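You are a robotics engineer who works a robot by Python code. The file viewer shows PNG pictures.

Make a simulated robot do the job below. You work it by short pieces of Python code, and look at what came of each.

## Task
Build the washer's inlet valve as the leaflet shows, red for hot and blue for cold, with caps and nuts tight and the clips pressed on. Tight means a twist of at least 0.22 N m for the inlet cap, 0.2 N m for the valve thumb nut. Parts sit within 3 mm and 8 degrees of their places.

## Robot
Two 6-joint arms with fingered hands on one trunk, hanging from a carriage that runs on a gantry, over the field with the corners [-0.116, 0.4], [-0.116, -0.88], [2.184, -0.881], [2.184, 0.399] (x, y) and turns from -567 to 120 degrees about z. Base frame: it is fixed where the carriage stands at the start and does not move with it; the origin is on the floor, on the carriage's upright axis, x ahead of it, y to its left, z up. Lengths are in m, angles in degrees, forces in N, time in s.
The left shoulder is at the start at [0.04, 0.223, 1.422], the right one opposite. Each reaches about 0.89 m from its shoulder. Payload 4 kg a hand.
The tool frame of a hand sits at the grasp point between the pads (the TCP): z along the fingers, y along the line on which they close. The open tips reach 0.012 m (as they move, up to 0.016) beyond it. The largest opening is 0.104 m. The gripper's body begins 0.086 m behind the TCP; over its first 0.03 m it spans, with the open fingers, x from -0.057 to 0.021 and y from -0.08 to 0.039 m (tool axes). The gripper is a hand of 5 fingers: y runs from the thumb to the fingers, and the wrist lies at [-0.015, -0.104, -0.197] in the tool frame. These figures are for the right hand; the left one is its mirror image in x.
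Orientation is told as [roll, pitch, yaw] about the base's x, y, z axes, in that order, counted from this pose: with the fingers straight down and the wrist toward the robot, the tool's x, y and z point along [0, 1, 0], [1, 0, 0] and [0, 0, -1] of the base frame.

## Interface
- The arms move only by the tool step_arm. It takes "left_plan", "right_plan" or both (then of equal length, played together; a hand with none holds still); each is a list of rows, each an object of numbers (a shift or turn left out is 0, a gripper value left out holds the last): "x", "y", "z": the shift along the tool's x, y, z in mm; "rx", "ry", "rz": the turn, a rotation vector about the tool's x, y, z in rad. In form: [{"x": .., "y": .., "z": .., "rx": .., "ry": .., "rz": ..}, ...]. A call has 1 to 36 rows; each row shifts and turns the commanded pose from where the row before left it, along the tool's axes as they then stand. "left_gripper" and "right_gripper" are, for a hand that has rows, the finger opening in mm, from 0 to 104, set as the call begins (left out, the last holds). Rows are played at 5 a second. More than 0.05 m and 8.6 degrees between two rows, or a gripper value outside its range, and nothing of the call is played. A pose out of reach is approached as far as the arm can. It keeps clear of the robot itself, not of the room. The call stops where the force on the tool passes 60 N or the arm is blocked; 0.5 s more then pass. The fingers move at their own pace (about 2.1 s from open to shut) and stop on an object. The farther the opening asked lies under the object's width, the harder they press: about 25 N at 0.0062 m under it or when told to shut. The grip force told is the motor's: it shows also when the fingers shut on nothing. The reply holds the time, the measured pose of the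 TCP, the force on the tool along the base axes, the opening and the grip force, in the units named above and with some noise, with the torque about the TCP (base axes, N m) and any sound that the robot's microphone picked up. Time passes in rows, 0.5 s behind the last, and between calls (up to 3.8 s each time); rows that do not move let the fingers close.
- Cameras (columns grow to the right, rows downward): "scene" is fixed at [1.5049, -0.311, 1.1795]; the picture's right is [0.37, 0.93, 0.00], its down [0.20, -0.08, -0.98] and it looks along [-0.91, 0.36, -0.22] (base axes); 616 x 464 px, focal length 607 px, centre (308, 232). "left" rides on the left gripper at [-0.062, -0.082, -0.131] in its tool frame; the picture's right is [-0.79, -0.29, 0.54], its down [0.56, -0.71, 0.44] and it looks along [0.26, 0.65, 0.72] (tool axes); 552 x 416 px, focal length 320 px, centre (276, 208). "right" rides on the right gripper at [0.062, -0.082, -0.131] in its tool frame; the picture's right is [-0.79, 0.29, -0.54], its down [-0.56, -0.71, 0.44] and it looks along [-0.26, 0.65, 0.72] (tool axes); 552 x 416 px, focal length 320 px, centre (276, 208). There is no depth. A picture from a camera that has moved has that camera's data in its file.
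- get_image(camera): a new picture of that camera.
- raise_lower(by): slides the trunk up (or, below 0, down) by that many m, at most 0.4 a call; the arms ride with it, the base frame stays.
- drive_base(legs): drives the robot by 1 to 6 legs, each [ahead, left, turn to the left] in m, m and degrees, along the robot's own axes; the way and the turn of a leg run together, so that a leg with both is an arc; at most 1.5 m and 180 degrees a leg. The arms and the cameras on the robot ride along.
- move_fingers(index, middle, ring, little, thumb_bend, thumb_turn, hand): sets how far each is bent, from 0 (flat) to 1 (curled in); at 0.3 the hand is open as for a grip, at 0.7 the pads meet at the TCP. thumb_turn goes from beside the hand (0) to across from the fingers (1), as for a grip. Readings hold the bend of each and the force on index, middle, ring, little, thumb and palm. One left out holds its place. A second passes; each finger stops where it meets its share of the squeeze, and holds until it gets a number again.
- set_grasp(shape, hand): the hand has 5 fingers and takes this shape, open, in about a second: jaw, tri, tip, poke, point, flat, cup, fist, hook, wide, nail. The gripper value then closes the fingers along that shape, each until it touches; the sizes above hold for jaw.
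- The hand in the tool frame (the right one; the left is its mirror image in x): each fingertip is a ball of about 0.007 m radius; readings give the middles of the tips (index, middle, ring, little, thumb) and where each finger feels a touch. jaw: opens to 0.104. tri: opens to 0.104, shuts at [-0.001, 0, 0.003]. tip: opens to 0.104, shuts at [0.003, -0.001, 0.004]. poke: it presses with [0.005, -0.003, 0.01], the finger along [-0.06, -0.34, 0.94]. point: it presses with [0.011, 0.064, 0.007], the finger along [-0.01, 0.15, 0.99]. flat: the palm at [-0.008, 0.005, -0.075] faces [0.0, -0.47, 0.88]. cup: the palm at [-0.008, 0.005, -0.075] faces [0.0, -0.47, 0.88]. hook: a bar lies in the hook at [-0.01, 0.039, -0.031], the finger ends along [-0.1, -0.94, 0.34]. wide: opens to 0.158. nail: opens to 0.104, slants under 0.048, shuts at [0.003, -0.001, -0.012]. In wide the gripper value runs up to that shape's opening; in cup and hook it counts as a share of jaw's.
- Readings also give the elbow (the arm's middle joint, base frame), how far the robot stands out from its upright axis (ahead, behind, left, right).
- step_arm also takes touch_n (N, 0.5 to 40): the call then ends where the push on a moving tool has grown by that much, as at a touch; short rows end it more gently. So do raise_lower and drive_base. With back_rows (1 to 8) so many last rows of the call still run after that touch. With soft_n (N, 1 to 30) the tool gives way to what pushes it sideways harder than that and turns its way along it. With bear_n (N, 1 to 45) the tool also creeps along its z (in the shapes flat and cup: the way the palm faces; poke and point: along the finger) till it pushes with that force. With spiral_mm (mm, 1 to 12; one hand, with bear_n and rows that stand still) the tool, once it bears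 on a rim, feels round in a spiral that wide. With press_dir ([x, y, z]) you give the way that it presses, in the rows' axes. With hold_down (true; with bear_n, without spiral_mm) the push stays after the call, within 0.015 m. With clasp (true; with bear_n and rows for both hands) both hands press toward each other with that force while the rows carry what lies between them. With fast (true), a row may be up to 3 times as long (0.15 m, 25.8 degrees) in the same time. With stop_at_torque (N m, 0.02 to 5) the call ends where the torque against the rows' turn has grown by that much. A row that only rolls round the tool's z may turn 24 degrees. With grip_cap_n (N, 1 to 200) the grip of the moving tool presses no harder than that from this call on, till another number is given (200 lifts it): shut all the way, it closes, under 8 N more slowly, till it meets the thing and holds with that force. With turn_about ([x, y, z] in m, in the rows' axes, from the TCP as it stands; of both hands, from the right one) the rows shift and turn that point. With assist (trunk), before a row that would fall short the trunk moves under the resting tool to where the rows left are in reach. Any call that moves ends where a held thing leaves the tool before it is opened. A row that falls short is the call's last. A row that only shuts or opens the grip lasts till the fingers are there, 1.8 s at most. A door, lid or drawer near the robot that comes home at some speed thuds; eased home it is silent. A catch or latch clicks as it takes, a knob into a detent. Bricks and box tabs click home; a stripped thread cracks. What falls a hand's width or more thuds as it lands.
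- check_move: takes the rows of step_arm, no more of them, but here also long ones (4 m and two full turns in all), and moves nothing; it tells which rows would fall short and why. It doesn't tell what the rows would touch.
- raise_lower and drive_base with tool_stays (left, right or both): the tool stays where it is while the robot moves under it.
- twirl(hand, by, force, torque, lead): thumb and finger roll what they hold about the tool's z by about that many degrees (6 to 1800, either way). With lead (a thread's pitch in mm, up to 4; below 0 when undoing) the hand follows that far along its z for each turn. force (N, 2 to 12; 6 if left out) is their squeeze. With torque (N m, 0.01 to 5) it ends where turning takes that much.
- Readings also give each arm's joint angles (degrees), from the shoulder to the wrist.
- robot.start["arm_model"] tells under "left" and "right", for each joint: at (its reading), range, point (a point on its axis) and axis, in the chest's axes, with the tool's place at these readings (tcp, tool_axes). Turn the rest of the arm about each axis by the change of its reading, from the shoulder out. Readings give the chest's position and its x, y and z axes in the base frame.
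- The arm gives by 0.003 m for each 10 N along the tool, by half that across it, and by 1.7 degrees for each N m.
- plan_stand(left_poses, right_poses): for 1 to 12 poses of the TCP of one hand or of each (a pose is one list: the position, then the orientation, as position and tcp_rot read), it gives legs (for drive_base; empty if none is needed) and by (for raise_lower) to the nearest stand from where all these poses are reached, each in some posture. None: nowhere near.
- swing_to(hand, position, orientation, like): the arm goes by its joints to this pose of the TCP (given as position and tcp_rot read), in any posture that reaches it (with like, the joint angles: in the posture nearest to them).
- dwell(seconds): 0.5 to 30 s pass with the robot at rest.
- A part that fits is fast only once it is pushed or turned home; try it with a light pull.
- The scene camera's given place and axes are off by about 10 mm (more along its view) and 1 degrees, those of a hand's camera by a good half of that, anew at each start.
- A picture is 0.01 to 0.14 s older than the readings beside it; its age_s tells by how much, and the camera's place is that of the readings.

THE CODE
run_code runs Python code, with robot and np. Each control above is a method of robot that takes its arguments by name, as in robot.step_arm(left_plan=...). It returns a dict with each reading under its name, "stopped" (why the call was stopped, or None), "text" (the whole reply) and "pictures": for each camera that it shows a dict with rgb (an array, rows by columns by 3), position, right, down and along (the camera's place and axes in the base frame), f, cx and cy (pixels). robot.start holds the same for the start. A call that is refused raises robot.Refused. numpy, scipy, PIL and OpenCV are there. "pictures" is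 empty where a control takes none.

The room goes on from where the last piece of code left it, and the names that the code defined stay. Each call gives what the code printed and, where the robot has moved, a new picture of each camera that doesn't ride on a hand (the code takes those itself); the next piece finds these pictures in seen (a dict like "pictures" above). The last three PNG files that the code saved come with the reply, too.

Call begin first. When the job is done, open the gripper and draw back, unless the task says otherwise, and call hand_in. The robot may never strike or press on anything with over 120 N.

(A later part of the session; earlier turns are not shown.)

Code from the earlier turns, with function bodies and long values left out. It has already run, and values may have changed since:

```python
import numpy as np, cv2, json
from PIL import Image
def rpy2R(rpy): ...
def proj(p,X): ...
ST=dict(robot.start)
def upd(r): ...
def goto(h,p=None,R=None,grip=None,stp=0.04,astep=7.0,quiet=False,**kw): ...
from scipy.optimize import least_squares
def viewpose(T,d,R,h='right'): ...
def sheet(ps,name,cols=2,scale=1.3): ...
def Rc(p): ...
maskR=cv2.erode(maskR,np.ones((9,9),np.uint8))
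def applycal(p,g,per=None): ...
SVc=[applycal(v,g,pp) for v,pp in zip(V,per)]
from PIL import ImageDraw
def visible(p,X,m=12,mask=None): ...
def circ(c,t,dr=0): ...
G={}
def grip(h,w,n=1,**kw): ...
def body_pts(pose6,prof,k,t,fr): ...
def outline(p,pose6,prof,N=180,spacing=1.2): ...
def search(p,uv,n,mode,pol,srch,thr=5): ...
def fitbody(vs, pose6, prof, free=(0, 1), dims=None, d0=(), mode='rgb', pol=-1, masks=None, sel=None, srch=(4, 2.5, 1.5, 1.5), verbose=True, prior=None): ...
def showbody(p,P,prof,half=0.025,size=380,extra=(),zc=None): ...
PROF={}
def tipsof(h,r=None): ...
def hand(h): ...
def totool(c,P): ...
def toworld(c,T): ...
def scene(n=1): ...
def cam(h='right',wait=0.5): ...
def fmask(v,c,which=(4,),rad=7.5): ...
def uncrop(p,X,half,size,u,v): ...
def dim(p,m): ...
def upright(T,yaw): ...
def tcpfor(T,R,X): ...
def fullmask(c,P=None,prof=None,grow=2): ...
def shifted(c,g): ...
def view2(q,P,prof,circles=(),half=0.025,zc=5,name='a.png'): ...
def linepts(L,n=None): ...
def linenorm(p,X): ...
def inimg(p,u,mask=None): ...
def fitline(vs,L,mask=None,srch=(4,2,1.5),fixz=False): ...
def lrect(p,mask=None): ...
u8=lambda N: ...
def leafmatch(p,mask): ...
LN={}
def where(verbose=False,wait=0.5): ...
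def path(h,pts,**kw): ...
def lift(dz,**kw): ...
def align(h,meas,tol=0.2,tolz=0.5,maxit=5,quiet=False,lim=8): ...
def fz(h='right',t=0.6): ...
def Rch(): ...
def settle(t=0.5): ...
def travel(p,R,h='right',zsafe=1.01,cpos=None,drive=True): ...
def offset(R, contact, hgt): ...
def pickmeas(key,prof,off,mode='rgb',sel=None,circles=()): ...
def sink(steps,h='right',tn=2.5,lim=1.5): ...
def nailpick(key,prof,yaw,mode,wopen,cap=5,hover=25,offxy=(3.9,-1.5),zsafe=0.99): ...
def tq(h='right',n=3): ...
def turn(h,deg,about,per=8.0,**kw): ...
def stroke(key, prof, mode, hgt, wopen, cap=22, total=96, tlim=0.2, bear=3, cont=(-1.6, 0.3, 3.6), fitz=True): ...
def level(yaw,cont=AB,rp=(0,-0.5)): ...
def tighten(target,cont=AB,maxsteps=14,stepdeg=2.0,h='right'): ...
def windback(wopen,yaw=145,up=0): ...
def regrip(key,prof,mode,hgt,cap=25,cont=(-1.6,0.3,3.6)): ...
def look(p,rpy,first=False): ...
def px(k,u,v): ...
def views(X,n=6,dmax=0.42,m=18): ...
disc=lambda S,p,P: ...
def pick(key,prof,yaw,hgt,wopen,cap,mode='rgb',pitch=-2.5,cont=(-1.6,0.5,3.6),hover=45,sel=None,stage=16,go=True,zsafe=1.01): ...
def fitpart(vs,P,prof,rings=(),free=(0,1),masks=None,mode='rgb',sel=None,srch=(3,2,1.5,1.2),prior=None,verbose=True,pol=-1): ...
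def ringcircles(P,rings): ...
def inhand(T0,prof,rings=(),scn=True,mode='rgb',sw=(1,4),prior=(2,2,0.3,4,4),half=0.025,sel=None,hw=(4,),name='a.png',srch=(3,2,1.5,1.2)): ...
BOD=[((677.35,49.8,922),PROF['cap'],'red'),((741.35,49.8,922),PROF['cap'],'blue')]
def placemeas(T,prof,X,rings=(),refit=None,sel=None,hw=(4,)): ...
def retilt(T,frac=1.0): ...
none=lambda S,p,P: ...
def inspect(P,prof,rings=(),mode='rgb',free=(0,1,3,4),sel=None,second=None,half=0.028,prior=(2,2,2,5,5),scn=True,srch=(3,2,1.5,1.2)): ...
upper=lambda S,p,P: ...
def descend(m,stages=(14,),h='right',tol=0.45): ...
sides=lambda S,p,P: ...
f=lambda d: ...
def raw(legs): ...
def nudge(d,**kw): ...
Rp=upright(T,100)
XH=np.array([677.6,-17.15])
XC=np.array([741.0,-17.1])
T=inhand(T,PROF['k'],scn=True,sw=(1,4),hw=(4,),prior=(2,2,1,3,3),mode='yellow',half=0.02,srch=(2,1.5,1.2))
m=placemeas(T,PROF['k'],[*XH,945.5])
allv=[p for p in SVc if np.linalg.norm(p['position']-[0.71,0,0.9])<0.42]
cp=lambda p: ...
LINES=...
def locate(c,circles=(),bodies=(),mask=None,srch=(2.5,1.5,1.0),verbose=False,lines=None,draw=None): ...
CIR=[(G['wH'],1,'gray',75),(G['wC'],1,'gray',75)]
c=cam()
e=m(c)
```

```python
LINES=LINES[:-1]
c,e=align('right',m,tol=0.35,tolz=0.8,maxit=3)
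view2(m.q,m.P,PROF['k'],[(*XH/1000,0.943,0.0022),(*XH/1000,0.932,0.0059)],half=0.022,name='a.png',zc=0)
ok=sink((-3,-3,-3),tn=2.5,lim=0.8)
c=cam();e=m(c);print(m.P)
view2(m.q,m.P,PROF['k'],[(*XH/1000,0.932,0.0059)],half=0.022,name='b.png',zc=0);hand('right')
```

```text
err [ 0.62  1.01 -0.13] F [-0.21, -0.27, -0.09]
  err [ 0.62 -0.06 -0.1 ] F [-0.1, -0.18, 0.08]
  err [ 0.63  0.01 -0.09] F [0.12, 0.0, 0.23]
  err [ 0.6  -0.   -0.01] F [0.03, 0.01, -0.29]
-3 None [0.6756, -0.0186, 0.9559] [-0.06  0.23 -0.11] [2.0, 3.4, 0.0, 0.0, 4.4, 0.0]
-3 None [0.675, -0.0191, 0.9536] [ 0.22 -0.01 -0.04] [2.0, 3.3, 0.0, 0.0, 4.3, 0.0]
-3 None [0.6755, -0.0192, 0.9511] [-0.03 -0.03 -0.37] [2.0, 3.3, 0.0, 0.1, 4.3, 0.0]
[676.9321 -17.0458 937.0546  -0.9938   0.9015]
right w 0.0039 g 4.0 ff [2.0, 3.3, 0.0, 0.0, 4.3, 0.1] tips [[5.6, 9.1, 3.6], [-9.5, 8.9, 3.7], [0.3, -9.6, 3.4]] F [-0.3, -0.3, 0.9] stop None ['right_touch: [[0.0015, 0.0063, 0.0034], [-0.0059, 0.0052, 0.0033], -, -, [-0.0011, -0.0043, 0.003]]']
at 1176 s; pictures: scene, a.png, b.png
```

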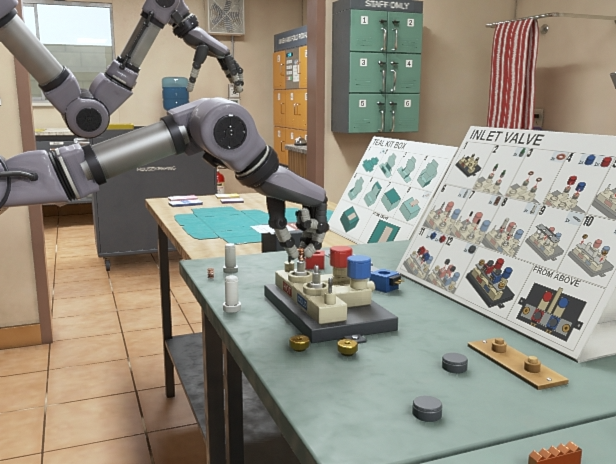

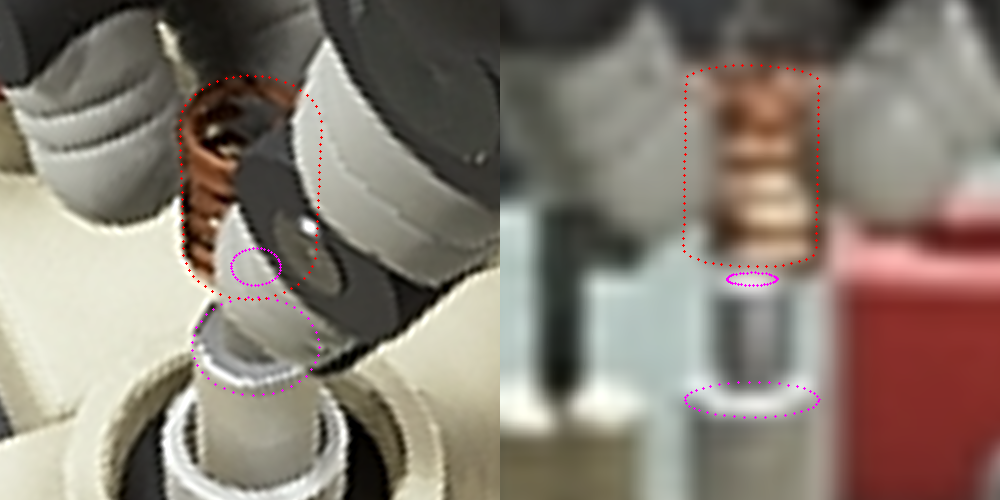

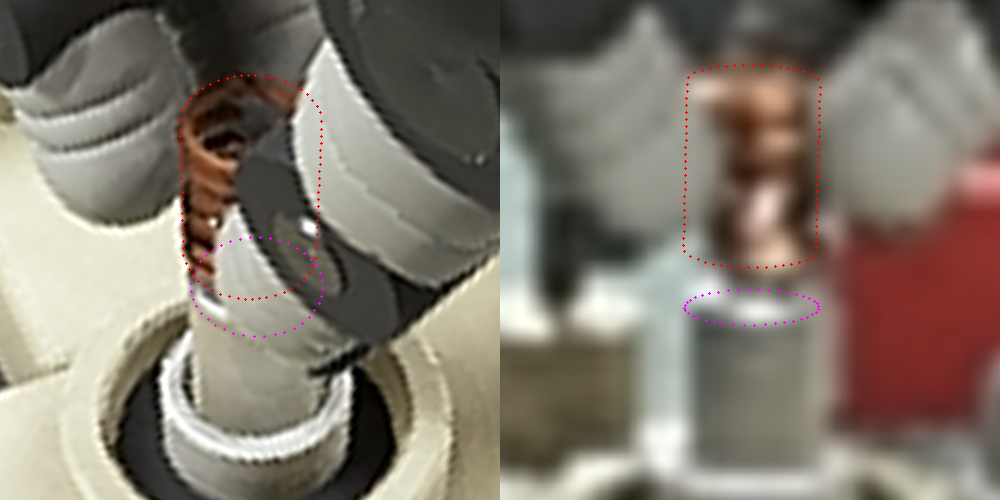

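```python
def nudge(d,**kw):
    ax=np.array(ST['chest axes'],float);d=np.array([d[0],d[1],0.])/1000
    v=np.array([ax[0]@d,ax[1]@d]);small=(np.abs(v)<0.00105)&(np.abs(v)>0.0002)
    l1=np.where(small,-np.sign(v)*0.0011,0.0);legs=[l1,v-l1] if small.any() else [v]
    for l in legs: r=upd(robot.drive_base(legs=[[float(l[0]),float(l[1]),0.0]],**kw))
    return r
ok=sink((-3,),tn=2.5,lim=0.8)
grip('right',24,3);hand('right');lift(10);lift(20)
PK1=inspect((*XH,932,0,0),PROF['k'],mode='yellow',free=(0,1,2,3,4),second=([0.70,-0.005,0.995],[0,-10,140]),half=0.025)
```

```text
-3 None [0.6762, -0.0189, 0.9491] [-0.1  -0.28  2.03] [2.2, 3.6, 0.0, 0.0, 4.7, 0.1]
right w 0.0222 g 0.2 ff [0.1, 0.0, 0.0, 0.0, 0.1, 0.1] tips [[7.1, 19.1, 2.9], [-10.0, 18.8, 4.4], [0.1, -20.3, 2.5]] F [0.3, 0.4, 0.0] stop None []
pose [676.94 -16.13 935.19   2.35   0.11] n 152 med 0.16
at 1184 s; pictures: scene, a.png
```

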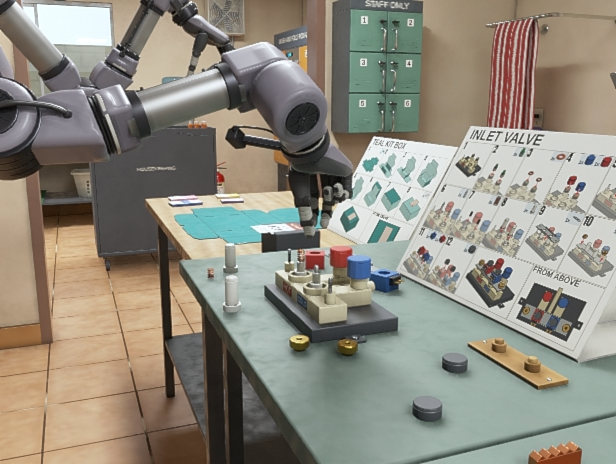

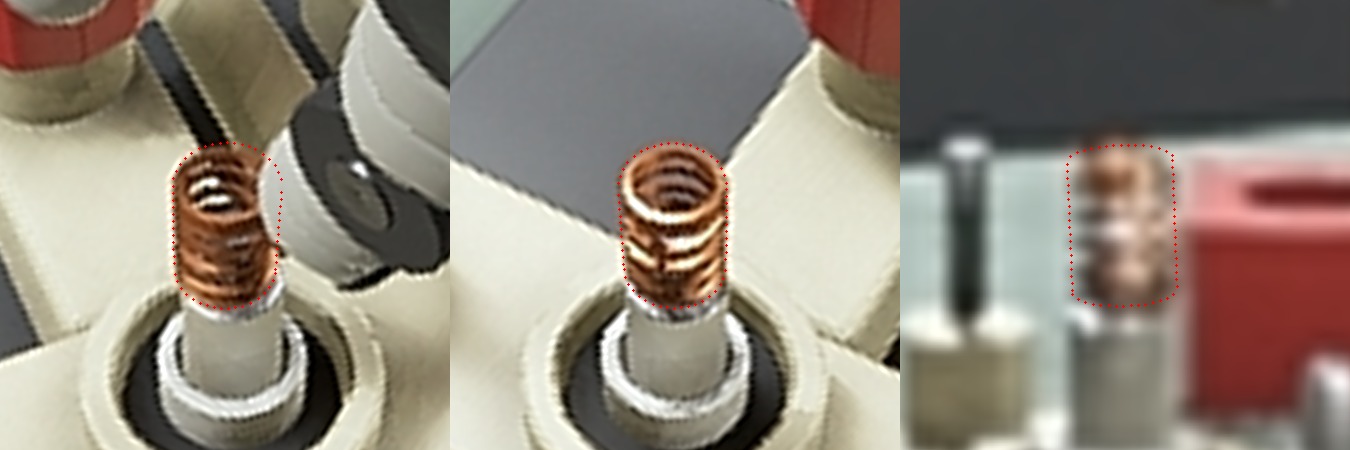

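```python
Rv=rpy2R([0,-46,90]);p=viewpose([0.70,-0.017,0.935],0.225,Rv);print(p)
travel(p,Rv,zsafe=1.02)
c=cam();q=locate(c,CIR,BOD,verbose=True);qs=q
sheet([showbody(q,(*XH,909,0,0),PROF['p'],0.025,600,[(*PK1[:2]/1000,PK1[2]/1000,0.0058)],25),showbody(q,(*XC,909,0,0),PROF['p'],0.025,600,(),25)],'a.png',2,1.1)
```

```text
[ 0.7914 -0.0857  0.9406]
right t 1192.4 p [0.7914, -0.0859, 0.942] rot [0.2, -45.9, 89.8] F [-0.7, -0.1, -0.5] w 0.0222 g 0.1 stop None
  q [4.2, 7.9, 0.0, 82.0, 39.5, -4.0, -31.6] chest [0.4636, -0.6927, 1.4241]
corr [-0.36  0.6  -0.55] rot [0.013 0.021 0.014] edges 172 med 0.31 leaf 154
at 1193 s; pictures: scene, a.png
```

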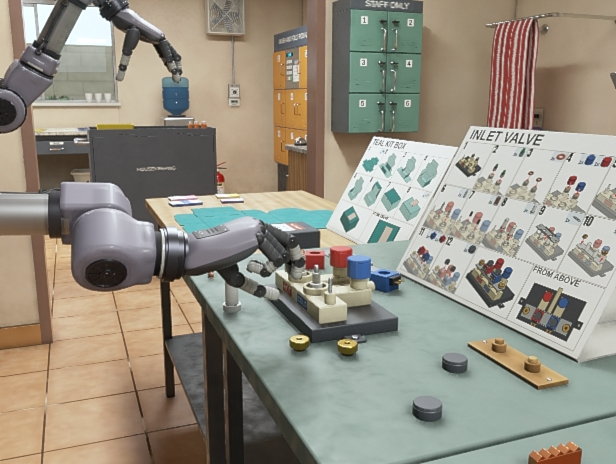

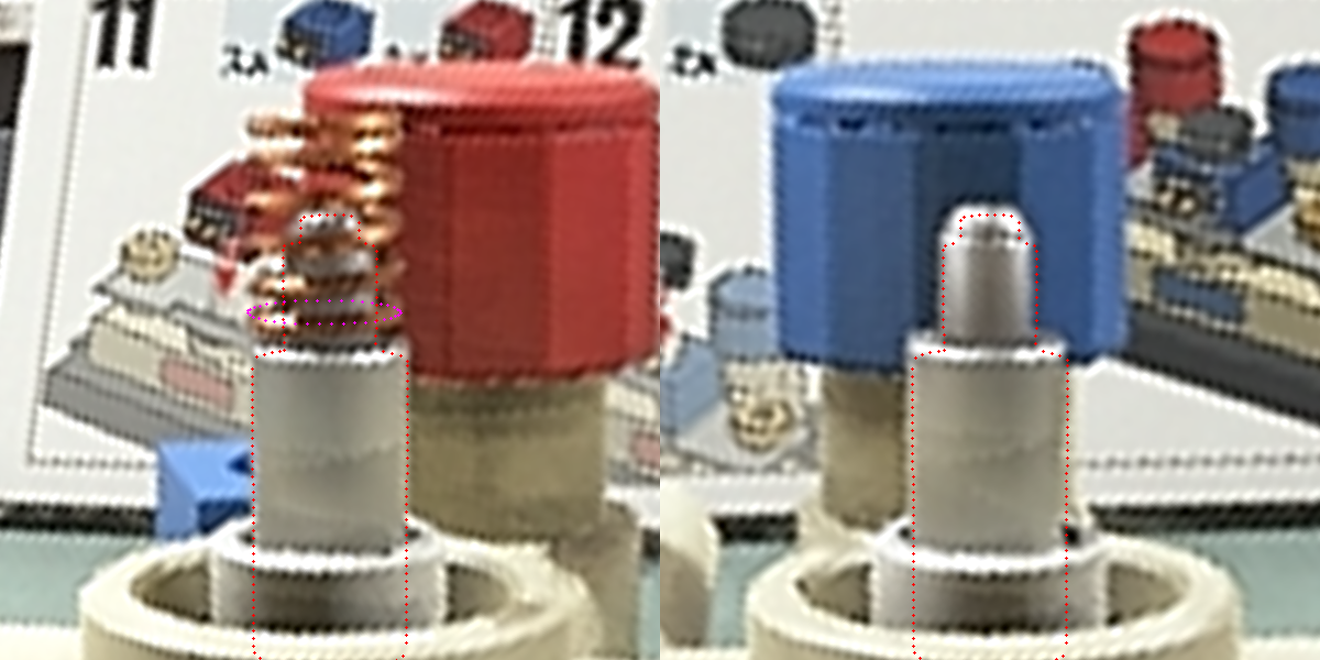

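```python
lift(60);goto('right',[0.80,-0.10,1.03],[0,-10,90])
PROF['p']=[(0,23.5,5.88),(23.5,31.5,3.5),(31.5,34,2.3)]
m=pick('k2',PROF['k'],55,12.0,24,4,mode='yellow',pitch=-5,cont=(-1.8,0.9,3.6),hover=60,stage=18,go=False)
T0=totool(m.c,m.P)
grip('right',14,2);grip('right',0,4,grip_cap_n=4);hand('right')
c=cam();sheet([showbody(c,toworld(c,T0),PROF['k'],0.02,450)],'b.png',2,1)
lift(25);hand('right')
T=inhand(T0,PROF['k'],scn=False,hw=(4,),prior=(2,2,0.2,4,4),mode='yellow',half=0.02)
```

```text
right t 1196.5 p [0.7987, -0.1001, 1.0304] rot [0.0, -10.1, 89.9] F [0.3, 0.0, 0.0] w 0.0222 g 0.0 stop None
right t 1206.7 p [0.4695, -0.1118, 0.9363] rot [0.3, -5.1, 55.1] F [-0.2, -0.2, -0.2] w 0.0222 g 0.2 stop None
  q [3.6, 8.3, 0.0, 93.5, -16.8, -62.8, 39.3] chest [0.08, -0.615, 1.4272]
  stage [ -0.63  -0.14 -60.77]
  err [ -0.49  -0.44 -17.55] F [-0.36, -0.28, -0.26]
  err [-0.01  0.25 -0.82] F [-0.17, 0.02, -0.33]
  err [-0.48 -0.    0.88] F [-0.15, -0.28, 0.33]
  err [-0.12  0.1  -0.44] F [0.25, -0.22, -0.12]
right w 0.0044 g 3.9 ff [2.1, 2.6, 0.1, 0.0, 4.0, 0.1] tips [[5.7, 10.0, 3.4], [-10.2, 9.4, 3.7], [0.0, -9.7, 3.8]] F [0.8, 0.1, -0.4] stop None ['right_touch: [[0.0016, 0.005, 0.0032], [-0.0057, 0.0067, 0.0038], -, -, [-0.001, -0.0036, 0.0032]]']
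right w 0.0023 g 3.9 ff [2.0, 2.7, 0.0, 0.0, 3.9, 0.0] tips [[5.7, 10.0, 3.4], [-10.2, 9.4, 3.7], [0.0, -9.7, 3.8]] F [0.5, -0.4, 0.8] stop None ['right_touch: [[0.0028, 0.0049, 0.0046], [-0.0063, 0.0058, 0.0046], -, -, [-0.0015, -0.0042, 0.0034]]']
pose [ 475.56 -112.08  885.17   -0.07    3.93] n 43 med 0.2
(array([-3.3803,  1.1513, 16.0807]), array([-0.0509,  0.1279, -0.9907])) from (array([-1.6495, -0.17  , 15.9907]), array([ 0.0044,  0.0885, -0.996 ]))
at 1223 s; pictures: scene, b.png, a.png
```

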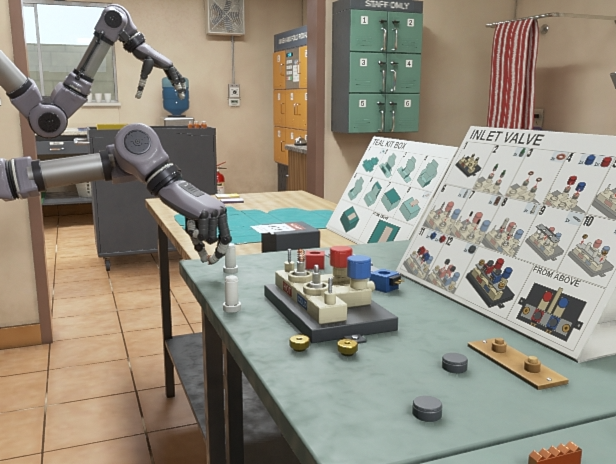

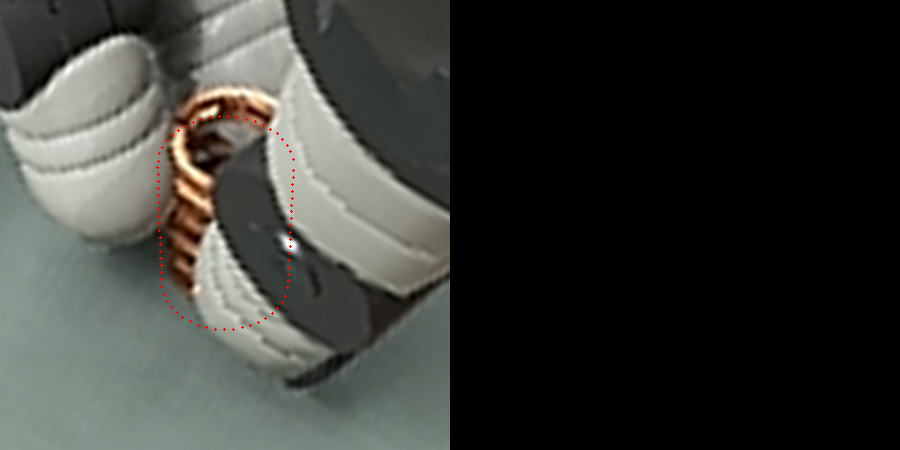

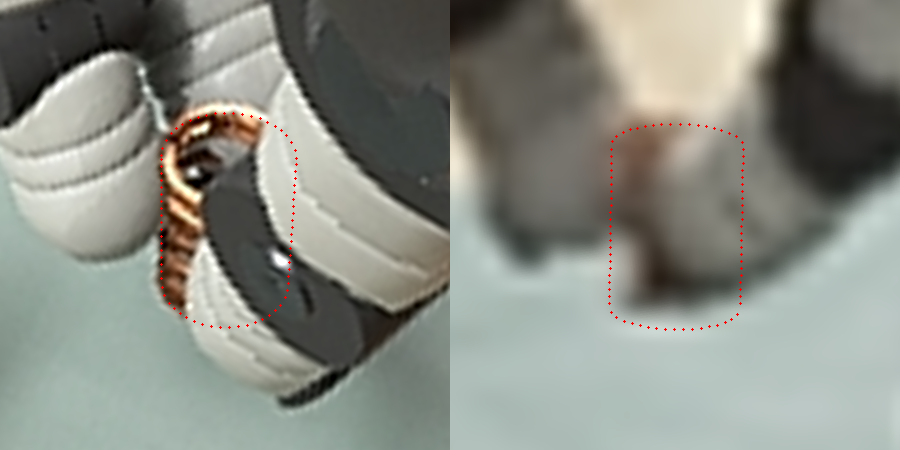

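```python
PROF['k']=[(0,16,5.83)]
T=(np.array([-2.6,0.5,15.3]),np.array([-0.05,0.13,-0.99]))
Rp=upright(T,95)
travel(tcpfor(T,Rp,[*XC,965]),Rp,zsafe=1.01)
T=inhand(T,PROF['k'],scn=True,sw=(1,4),hw=(4,),prior=(2,2,1,4,4),mode='yellow',half=0.02,srch=(2,1.5,1.2));hand('right')
```

```text
right t 1233.2 p [0.7381, -0.0207, 0.979] rot [-2.8, -7.4, 95.0] F [-0.2, 0.2, 0.2] w 0.004 g 3.8 stop None
  q [4.1, 10.3, 0.0, 105.3, 10.7, -64.8, -3.8] chest [0.4106, -0.5428, 1.4232]
pose [741.03 -18.33 963.65  -2.76   1.98] n 53 med 0.22
(array([-3.023 ,  0.044 , 15.1088]), array([-0.0871,  0.1722, -0.9812])) from (array([-2.6,  0.5, 15.3]), array([-0.05,  0.13, -0.99]))
right w 0.004 g 3.9 ff [1.9, 2.8, 0.0, 0.0, 3.8, 0.0] tips [[5.7, 10.0, 3.4], [-10.2, 9.4, 3.7], [0.2, -10.2, 2.9]] F [1.4, -0.3, 0.1] stop None ['right_touch: [[0.002, 0.0049, 0.0049], [-0.007, 0.0061, 0.0038], -, -, [-0.0007, -0.0044, 0.0029]]']
at 1234 s; pictures: scene, a.png
```

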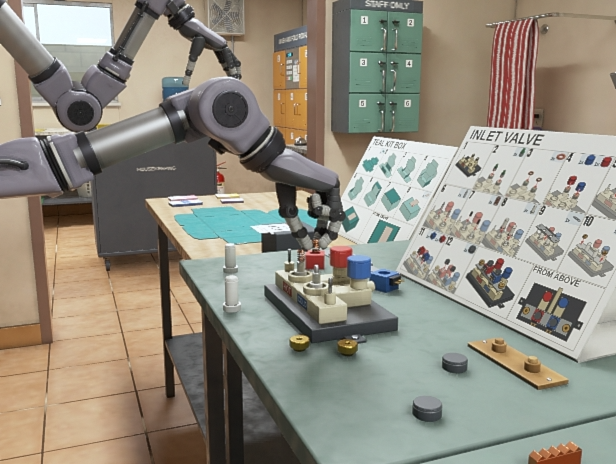

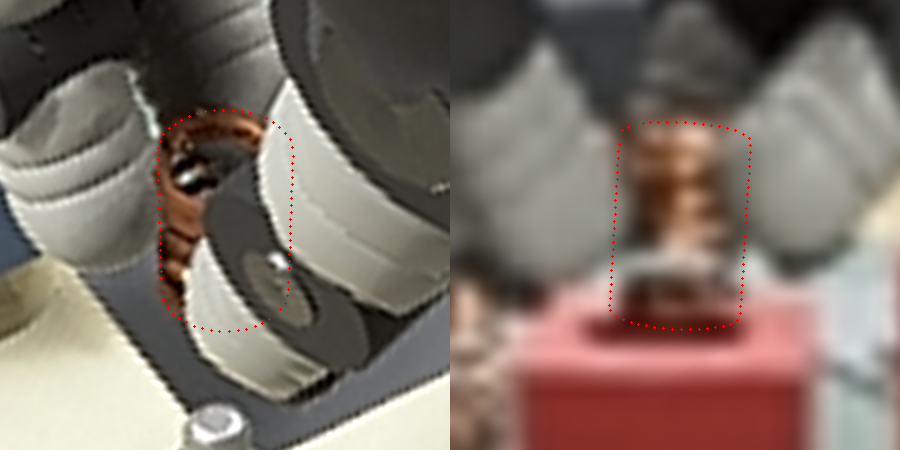

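```python
T=(np.array([-2.8,0.3,15.0]),np.array([-0.06,0.135,-0.99]))
m=placemeas(T,PROF['k'],[*XC,945.5]);c=cam();e=m(c);nudge(e);lift(e[2]+5);c,e=align('right',m,tol=0.35,tolz=0.7,maxit=4)
view2(m.q,m.P,PROF['k'],[(*XC/1000,0.943,0.0022),(*XC/1000,0.933,0.0059)],half=0.022,name='a.png',zc=0)
ok=sink((-3,-3,-3),tn=2.5,lim=0.8)
c=cam();e=m(c);print(m.P)
view2(m.q,m.P,PROF['k'],[(*XC/1000,0.933,0.0059)],half=0.022,name='b.png',zc=0);hand('right')
```

```text
err [ 1.25  0.24 -4.72] F [0.39, -0.13, -0.22]
  err [ 0.07 -0.03 -0.28] F [-0.01, -0.14, 0.06]
-3 None [0.7385, -0.0204, 0.9584] [ 0.5   0.12 -0.49] [2.2, 2.9, 0.0, 0.0, 4.2, 0.0]
-3 None [0.7374, -0.0204, 0.9542] [-0.03  0.05  0.03] [2.1, 2.9, 0.1, 0.0, 4.2, 0.1]
-3 None [0.7374, -0.0206, 0.952] [-0.09  0.14 -0.04] [2.2, 2.8, 0.0, 0.0, 4.3, 0.0]
[740.7283 -17.418  936.5554  -0.       0.    ]
right w 0.0042 g 3.8 ff [2.2, 2.9, 0.0, 0.1, 4.1, 0.1] tips [[5.7, 10.0, 3.4], [-10.2, 9.4, 3.7], [0.2, -10.2, 2.9]] F [0.4, 0.6, 0.5] stop None ['right_touch: [[0.0024, 0.0052, 0.0041], [-0.0071, 0.0064, 0.0039], -, -, [-0.0006, -0.0039, 0.0037]]']
at 1244 s; pictures: scene, a.png, b.png
```

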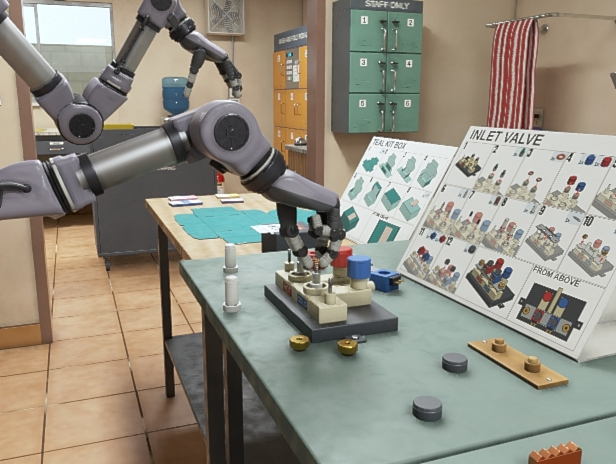

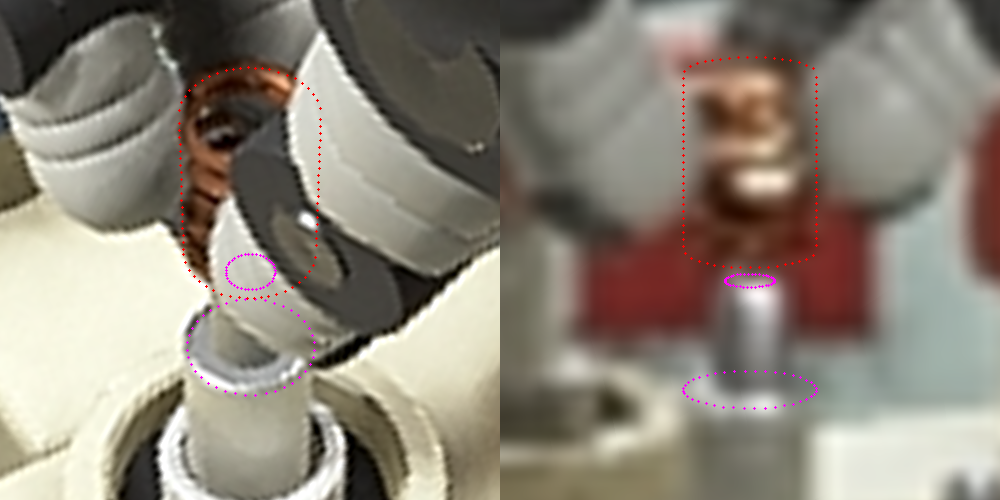

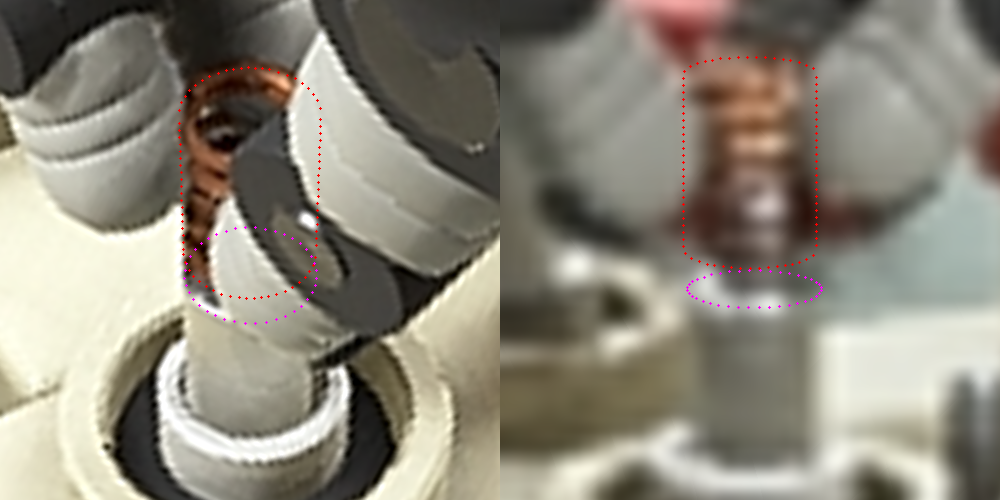

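```python
ok=sink((-2,),tn=2.5,lim=0.8)
grip('right',23,3);hand('right');lift(10);lift(20)
c=cam();qa=locate(c,CIR,BOD,verbose=True)
def sideview(X=(0.70,-0.017,0.935),d=0.225):
    Rv=rpy2R([0,-42,90]);travel(viewpose(X,d,Rv),Rv,zsafe=1.03)
    c=cam();q=locate(c,CIR,BOD,verbose=True)
    lift(60);goto('right',[0.80,-0.10,1.04],[0,-10,90],quiet=True)
    return q
qs=sideview();Sc=scene(3)
PK={}
for k,X_ in (('H',XH),('C',XC)):
    PK[k]=fitpart([qa,Sc] if k=='C' else [qa,inspect.vs[0],inspect.vs[1]],(*X_,933.7,0,0),PROF['k'],mode='yellow',free=(0,1,2),masks=[fmask(qa,qa,(0,1,4)),None] if k=='C' else [fmask(v,v,(0,1,4)) for v in [qa]+inspect.vs],prior=(2,2,1,1,1))
sheet([showbody(qs,PK['H'],PROF['k'],0.025,500,(),-2),showbody(qs,PK['C'],PROF['k'],0.025,500,(),-2),showbody(qa,PK['C'],PROF['k'],0.025,500,(),-2)],'a.png',3,1)
```

```text
-2 None [0.738, -0.0205, 0.9488] [-0.03 -0.21 -0.27] [2.1, 2.9, 0.1, 0.0, 4.3, 0.1]
right w 0.022 g 0.1 ff [0.0, 0.1, 0.1, 0.0, 0.0, 0.0] tips [[7.6, 19.4, 4.5], [-9.5, 18.6, 3.6], [0.7, -18.6, 2.8]] F [0.8, 0.6, -0.7] stop None []
corr [-0.15  0.29 -0.35] rot [ 0.029 -0.011 -0.019] edges 235 med 0.13 leaf 99
right t 1257.6 p [0.7911, -0.0852, 0.9436] rot [-0.2, -42.1, 90.1] F [-0.9, 0.0, -0.5] w 0.0219 g 0.0 stop None
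  q [4.2, 6.5, 0.0, 82.0, 18.4, -7.3, -12.2] chest [0.4673, -0.6905, 1.4238]
corr [-0.25  0.63 -0.29] rot [-0.046  0.084  0.029] edges 205 med 0.14 leaf 158
pose [676.96 -16.41 934.44   0.     0.  ] n 204 med 0.27
pose [740.55 -17.02 934.73   0.     0.  ] n 68 med 0.17
at 1261 s; pictures: scene, a.png
```

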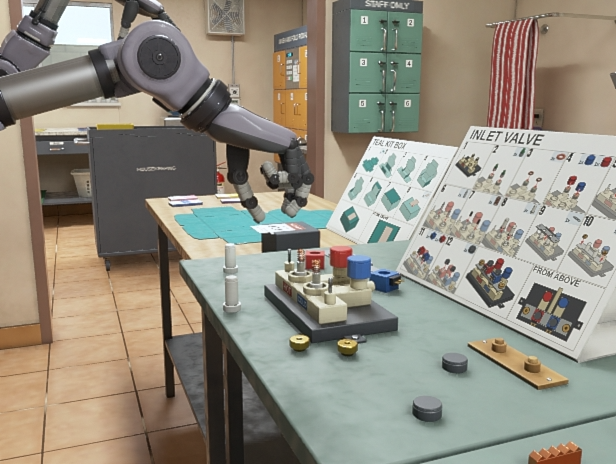

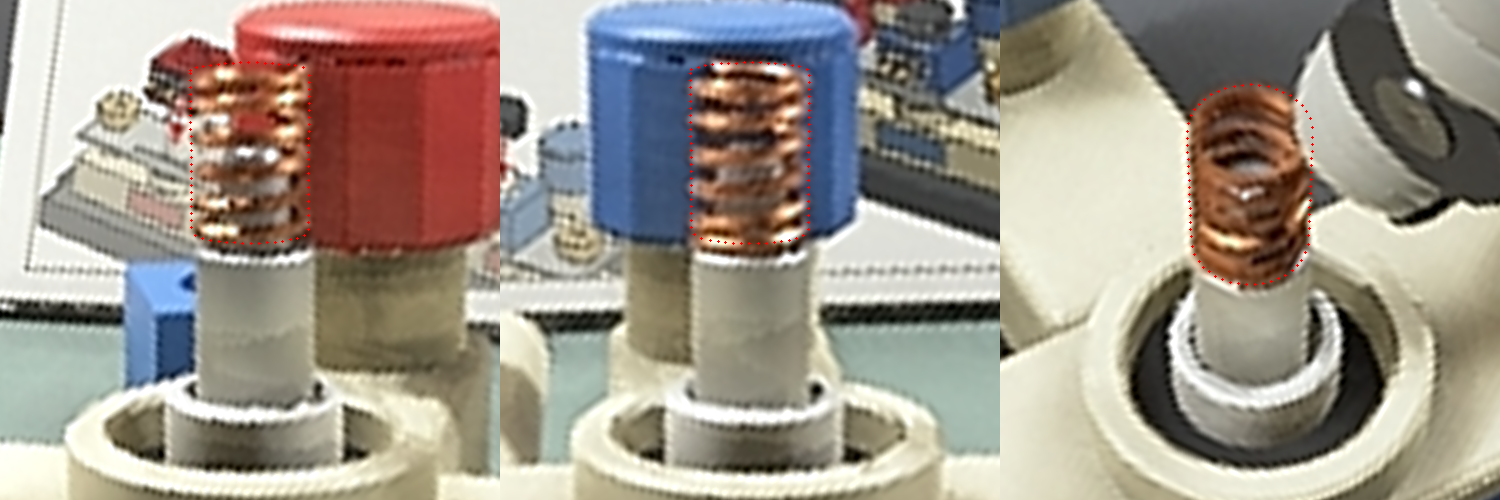

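```python
PROF['t']=[(0,9,13.7),(9,49,9.9)]
m=pick('t2',PROF['t'],95,37,32,8,pitch=-2.5,cont=(-1.6,0.5,3.6),hover=50,stage=24,go=False,zsafe=1.03)
f=lambda d:[(0,d[0],d[1]),(d[0],d[2],d[3])]
Pq,d=fitbody([m.c],m.P,f,d0=(9,13.7,49,9.9),masks=fmask(m.c,m.c,(0,1,4)),srch=(2,1.5,1.2))
Sc=scene(3)
sheet([showbody(m.c,m.P,PROF['t'],0.035,550),showbody(Sc,m.P,PROF['t'],0.035,550)],'b.png',2,1)
```

```text
right t 1270.4 p [0.6486, -0.1172, 0.9509] rot [-0.1, -2.3, 95.3] F [0.1, -0.6, -0.1] w 0.0298 g 0.1 stop None
  q [3.2, 9.7, 0.0, 103.6, 12.5, -67.3, -3.9] chest [0.333, -0.6209, 1.4247]
  stage [ -1.    -0.32 -51.16]
  err [ -0.14   0.02 -24.22] F [0.29, 0.01, 0.22]
  err [-0.11  0.13  0.15] F [-0.06, -0.08, 0.04]
pose [ 649.42 -117.64  860.      0.      0.  ] dims [ 8.73 13.89 48.58 10.13] views 1 n 132 med 0.08
at 1277 s; pictures: scene, b.png
```

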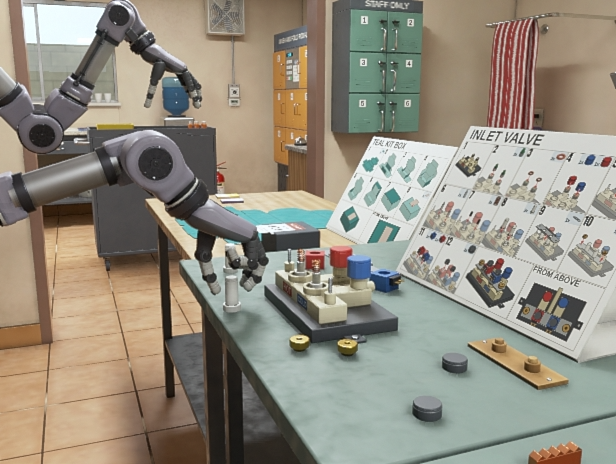

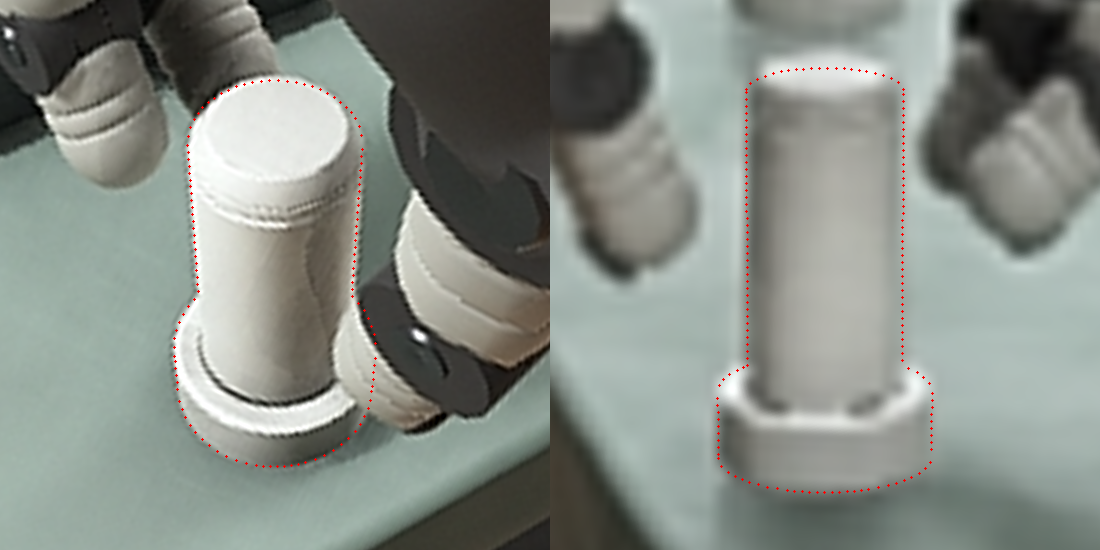

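```python
PROF['t']=[(0,9,13.85),(9,48.3,10.1),(48.3,51.3,8.2)]
T0=totool(m.c,Pq)
grip('right',0,4,grip_cap_n=8);hand('right')
lift(25);hand('right')
T=inhand(T0,PROF['t'],scn=True,hw=(4,),prior=(2,2,0.4,4,4),half=0.035)
```

```text
right w 0.0109 g 5.8 ff [3.7, 2.3, 0.0, 0.0, 5.7, 0.0] tips [[7.8, 11.3, 3.3], [-10.0, 11.2, 4.5], [-0.1, -15.7, 3.4]] F [-0.4, -0.1, -0.6] stop None ['right_touch: [[0.0052, 0.007, 0.0045], [-0.006, 0.0059, 0.0033], -, -, [0.0015, -0.0114, 0.003]]']
right w 0.0109 g 5.0 ff [3.7, 2.3, 0.0, 0.0, 5.6, 0.1] tips [[7.8, 11.3, 3.3], [-10.0, 11.2, 4.5], [-0.1, -15.7, 3.4]] F [-0.7, -0.7, -0.3] stop None ['right_touch: [[0.0055, 0.0069, 0.0043], [-0.0067, 0.0059, 0.0045], -, -, [0.001, -0.0109, 0.0035]]']
pose [ 649.   -118.18  885.17    0.83    0.17] n 190 med 0.16
(array([-1.6871, -1.2565, 40.3377]), array([-0.0034,  0.0246, -0.9999])) from (array([-1.7079, -0.8338, 40.4221]), array([-0.0018,  0.0397, -0.9991]))
at 1280 s; pictures: scene, a.png
```

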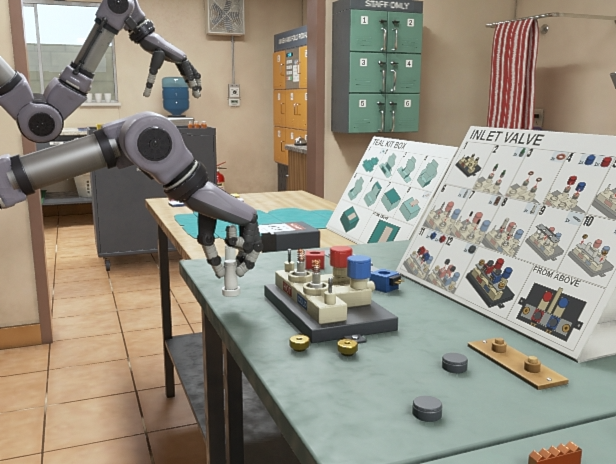

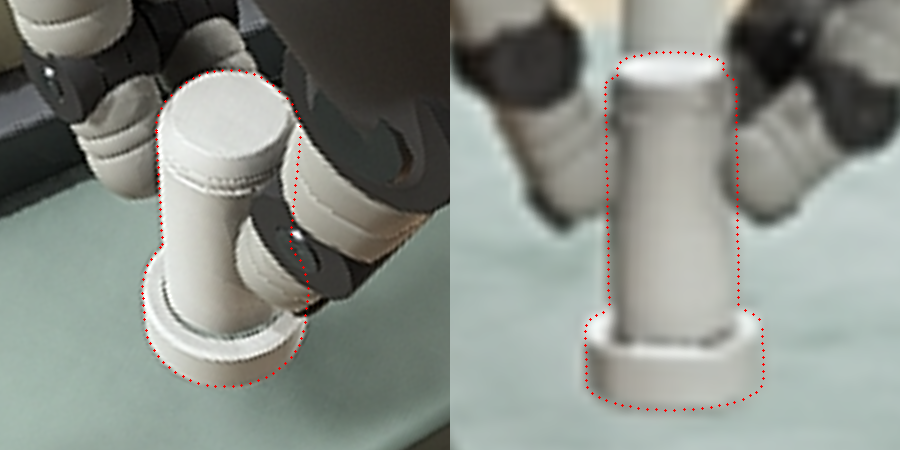

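```python
Rp=upright(T,120)
travel(tcpfor(T,Rp,[677.2,-16.8,968]),Rp,zsafe=1.03)
T=inhand(T,PROF['t'],scn=True,sw=(1,4),hw=(4,),prior=(2,2,0.4,3,3),half=0.035,srch=(2,1.5,1.2))
flange=lambda S,p,P:S[:,0]==0
m=placemeas(T,PROF['t'],[677.15,-16.7,953],refit='rgb',sel=flange);c,e=align('right',m,tol=0.3,tolz=0.8,maxit=4)
view2(m.q,m.P,PROF['t'],[(*PK['H'][:2]/1000,0.950,0.0058),G['wH']],half=0.04,name='b.png',zc=0);hand('right')
```

```text
right t 1288.4 p [0.6746, -0.0173, 1.0086] rot [-0.2, -1.6, 120.3] F [0.1, -0.3, -0.3] w 0.0111 g 5.8 stop None
  q [5.3, 12.6, 0.0, 114.6, 29.5, -83.7, -21.9] chest [0.4024, -0.5001, 1.4229]
pose [676.13 -17.5  968.04  -1.3   -0.42] n 163 med 0.19
(array([-0.8942, -1.7871, 40.0916]), array([-0.0098,  0.0492, -0.9989])) from (array([-1.6871, -1.2565, 40.3377]), array([-0.0034,  0.0246, -0.9999]))
  err [  1.12   0.91 -15.1 ] F [0.34, -0.12, -0.07]
  err [0.87 0.73 0.15] F [-0.24, 0.12, -0.39]
  err [-2.14 -0.84  0.43] F [-0.04, 0.19, 0.24]
  err [1.06 0.7  0.21] F [-0.51, -0.13, -0.02]
  err [-1.73 -0.82  0.24] F [-0.32, -0.28, -0.1]
right w 0.0109 g 7.9 ff [5.4, 3.0, 0.0, 0.0, 7.8, 0.0] tips [[6.0, 12.6, 4.2], [-9.4, 9.7, 4.1], [-0.5, -16.9, 2.4]] F [0.5, 0.0, 0.0] stop None ['right_touch: [[0.0051, 0.0069, 0.0047], [-0.0078, 0.0065, 0.0041], -, -, [-0.0005, -0.011, 0.0026]]']
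at 1298 s; pictures: scene, a.png, b.png
```

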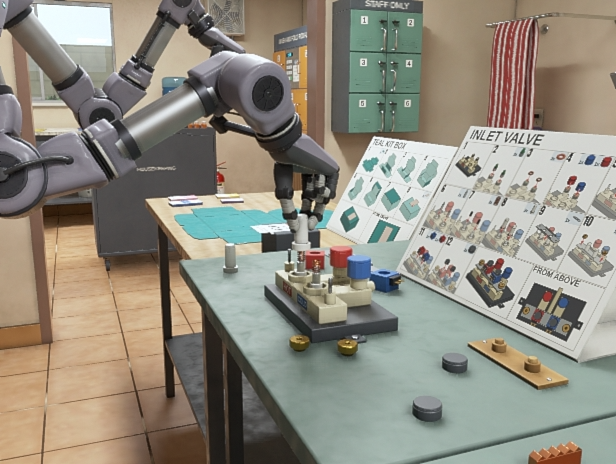

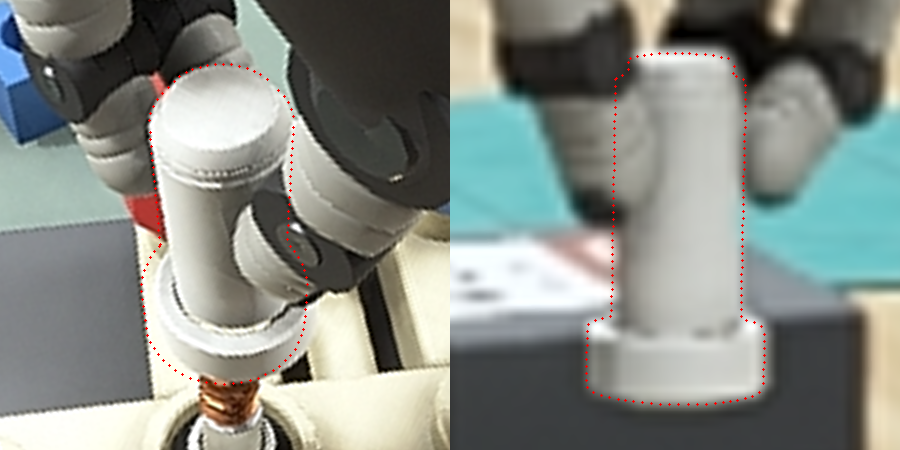

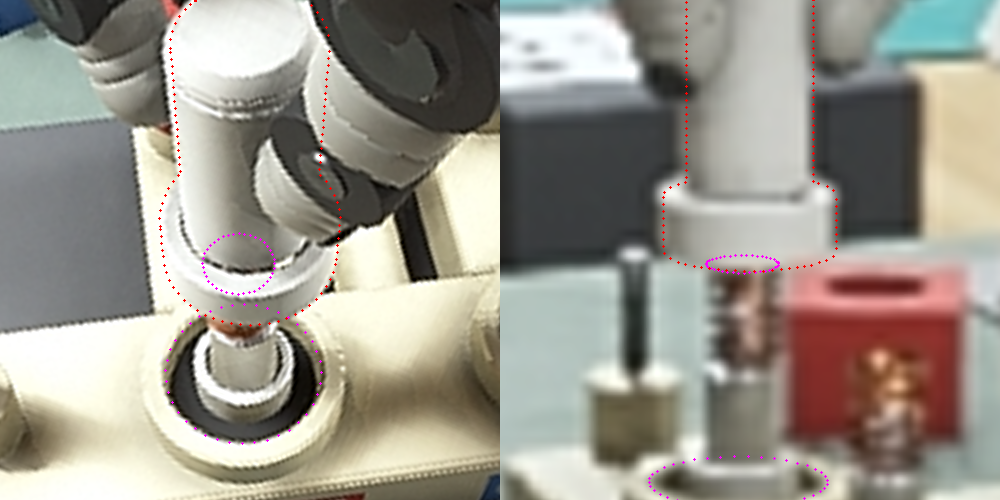

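```python
def align(h,meas,tol=0.2,tolz=0.5,maxit=5,quiet=False,lim=8):
    for i in range(maxit+1):
        c=cam(h);e=meas(c)
        if not quiet: print('  err',np.round(e,2))
        if (np.hypot(e[0],e[1])<tol and abs(e[2])<tolz) or i==maxit: return c,e
        if np.hypot(e[0],e[1])>lim or abs(e[2])>25: raise RuntimeError('error too large')
        if e[2]>tolz: lift(e[2])
        if np.hypot(e[0],e[1])>=tol: nudge(e*(1.0 if i==0 else 0.85))
        if e[2]<-tolz: lift(e[2])
c=cam();q=locate(c,CIR,BOD,mask=fullmask(c,toworld(c,T),PROF['t']),verbose=True)
for T_ in (T,(np.array([-1.7,-1.3,40.3]),np.array([-0.003,0.03,-1.0]))):
    Pw=fitpart([q],toworld(q,T_),PROF['t'],masks=[fmask(q,q)],mode='blue',sel=flange,srch=(2.5,2,1.5));print(totool(q,Pw))
Sc=scene(3);Pw2=fitpart([Sc],Pw,PROF['t'],masks=[fmask(Sc,q,(0,1,4))],sel=lambda S,p,P:S[:,0]<2,free=(1,2,3),srch=(2,1.5));
sheet([showbody(q,Pw,PROF['t'],0.03,550,zc=15),showbody(Sc,Pw,PROF['t'],0.03,550,zc=15)],'a.png',2,1)
```

```text
corr [0.89 0.34 0.4 ] rot [ 0.012  0.057 -0.002] edges 136 med 0.13 leaf 32
pose [678.77 -16.01 952.74  -1.21  -0.44] n 47 med 0.14
(array([-2.2667, -1.9777, 40.0842]), array([-0.0094,  0.0468, -0.9987]))
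pose [678.76 -15.77 952.55  -0.    -0.  ] n 46 med 0.14
(array([-2.3772, -1.7679, 40.2819]), array([-0.0054,  0.0248, -0.9996]))
pose [678.76 -16.65 953.28   0.66  -0.  ] n 46 med 0.15
at 1298 s; pictures: scene, a.png
```

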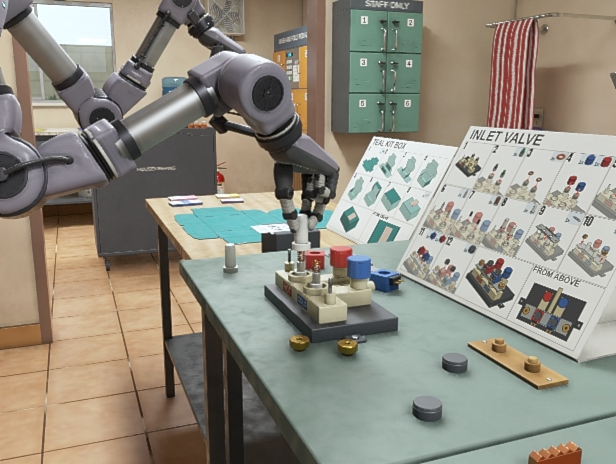

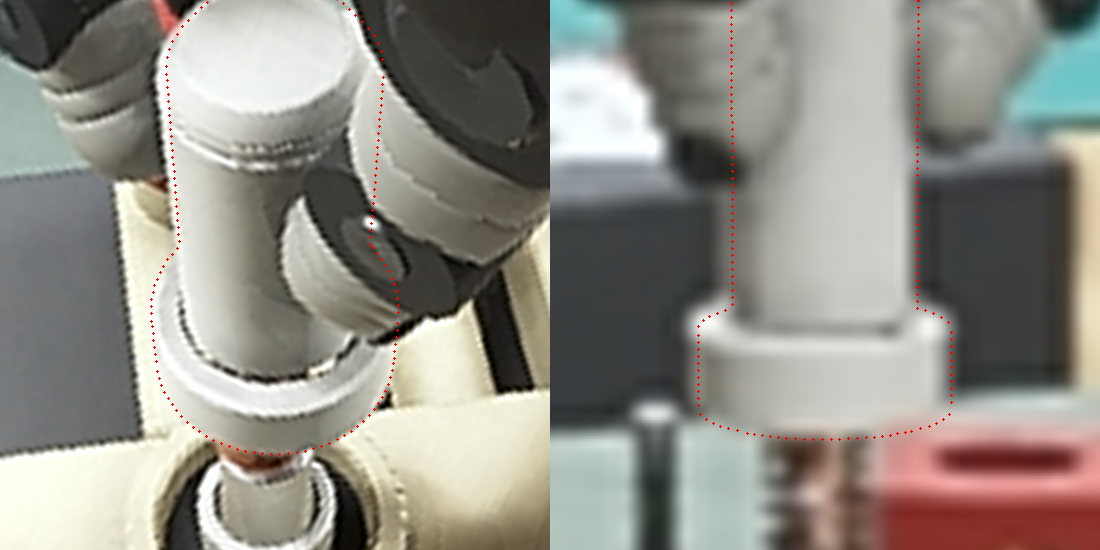

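```python
T=totool(q,np.array([678.65,-16.45,953.1,0.2,-0.9]))
m=placemeas(T,PROF['t'],[677.2,-16.7,953]);c,e=align('right',m,tol=0.3,tolz=0.8,maxit=3)
ok=sink((-6,-5,-3,-3,-4),tn=2.5,lim=0.8)
c=cam();e=m(c);print(m.P)
view2(m.q,m.P,PROF['t'],[G['wH']],half=0.035,name='b.png',zc=5);hand('right')
```

```text
err [-1.55 -0.25  0.01]
  err [-0.61 -0.22 -0.21]
  err [-0.57 -0.3   0.03]
  err [-0.54 -0.22 -0.16]
-6 None [0.675, -0.0165, 0.9869] [-0.18 -0.19 -0.62] [5.7, 2.8, 0.0, 0.1, 7.6, 0.0]
-5 None [0.6767, -0.0163, 0.9829] [-0.08  0.05 -0.29] [5.6, 2.6, 0.0, 0.0, 7.6, 0.1]
-3 None [0.6751, -0.0177, 0.9797] [ 0.12  0.12 -0.09] [4.8, 3.5, 0.1, 0.1, 7.8, 0.0]
-3 None [0.6754, -0.0168, 0.9768] [-0.06  0.06 -0.13] [4.9, 3.5, 0.0, 0.0, 7.8, 0.1]
-4 None [0.6747, -0.0162, 0.9725] [ 0.29 -0.27 -0.31] [4.8, 3.5, 0.1, 0.1, 7.7, 0.0]
[677.4851 -16.4818 932.3604   0.3169  -1.3543]
right w 0.0113 g 7.6 ff [5.0, 3.5, 0.0, 0.0, 7.7, 0.1] tips [[7.3, 12.8, 3.8], [-9.4, 10.6, 3.6], [-0.8, -15.0, 3.1]] F [1.3, 0.8, -0.5] stop None ['right_touch: [[0.0053, 0.0083, 0.0047], [-0.0073, 0.0068, 0.0041], -, -, [0.0001, -0.0106, 0.0033]]']
at 1313 s; pictures: scene, b.png
```

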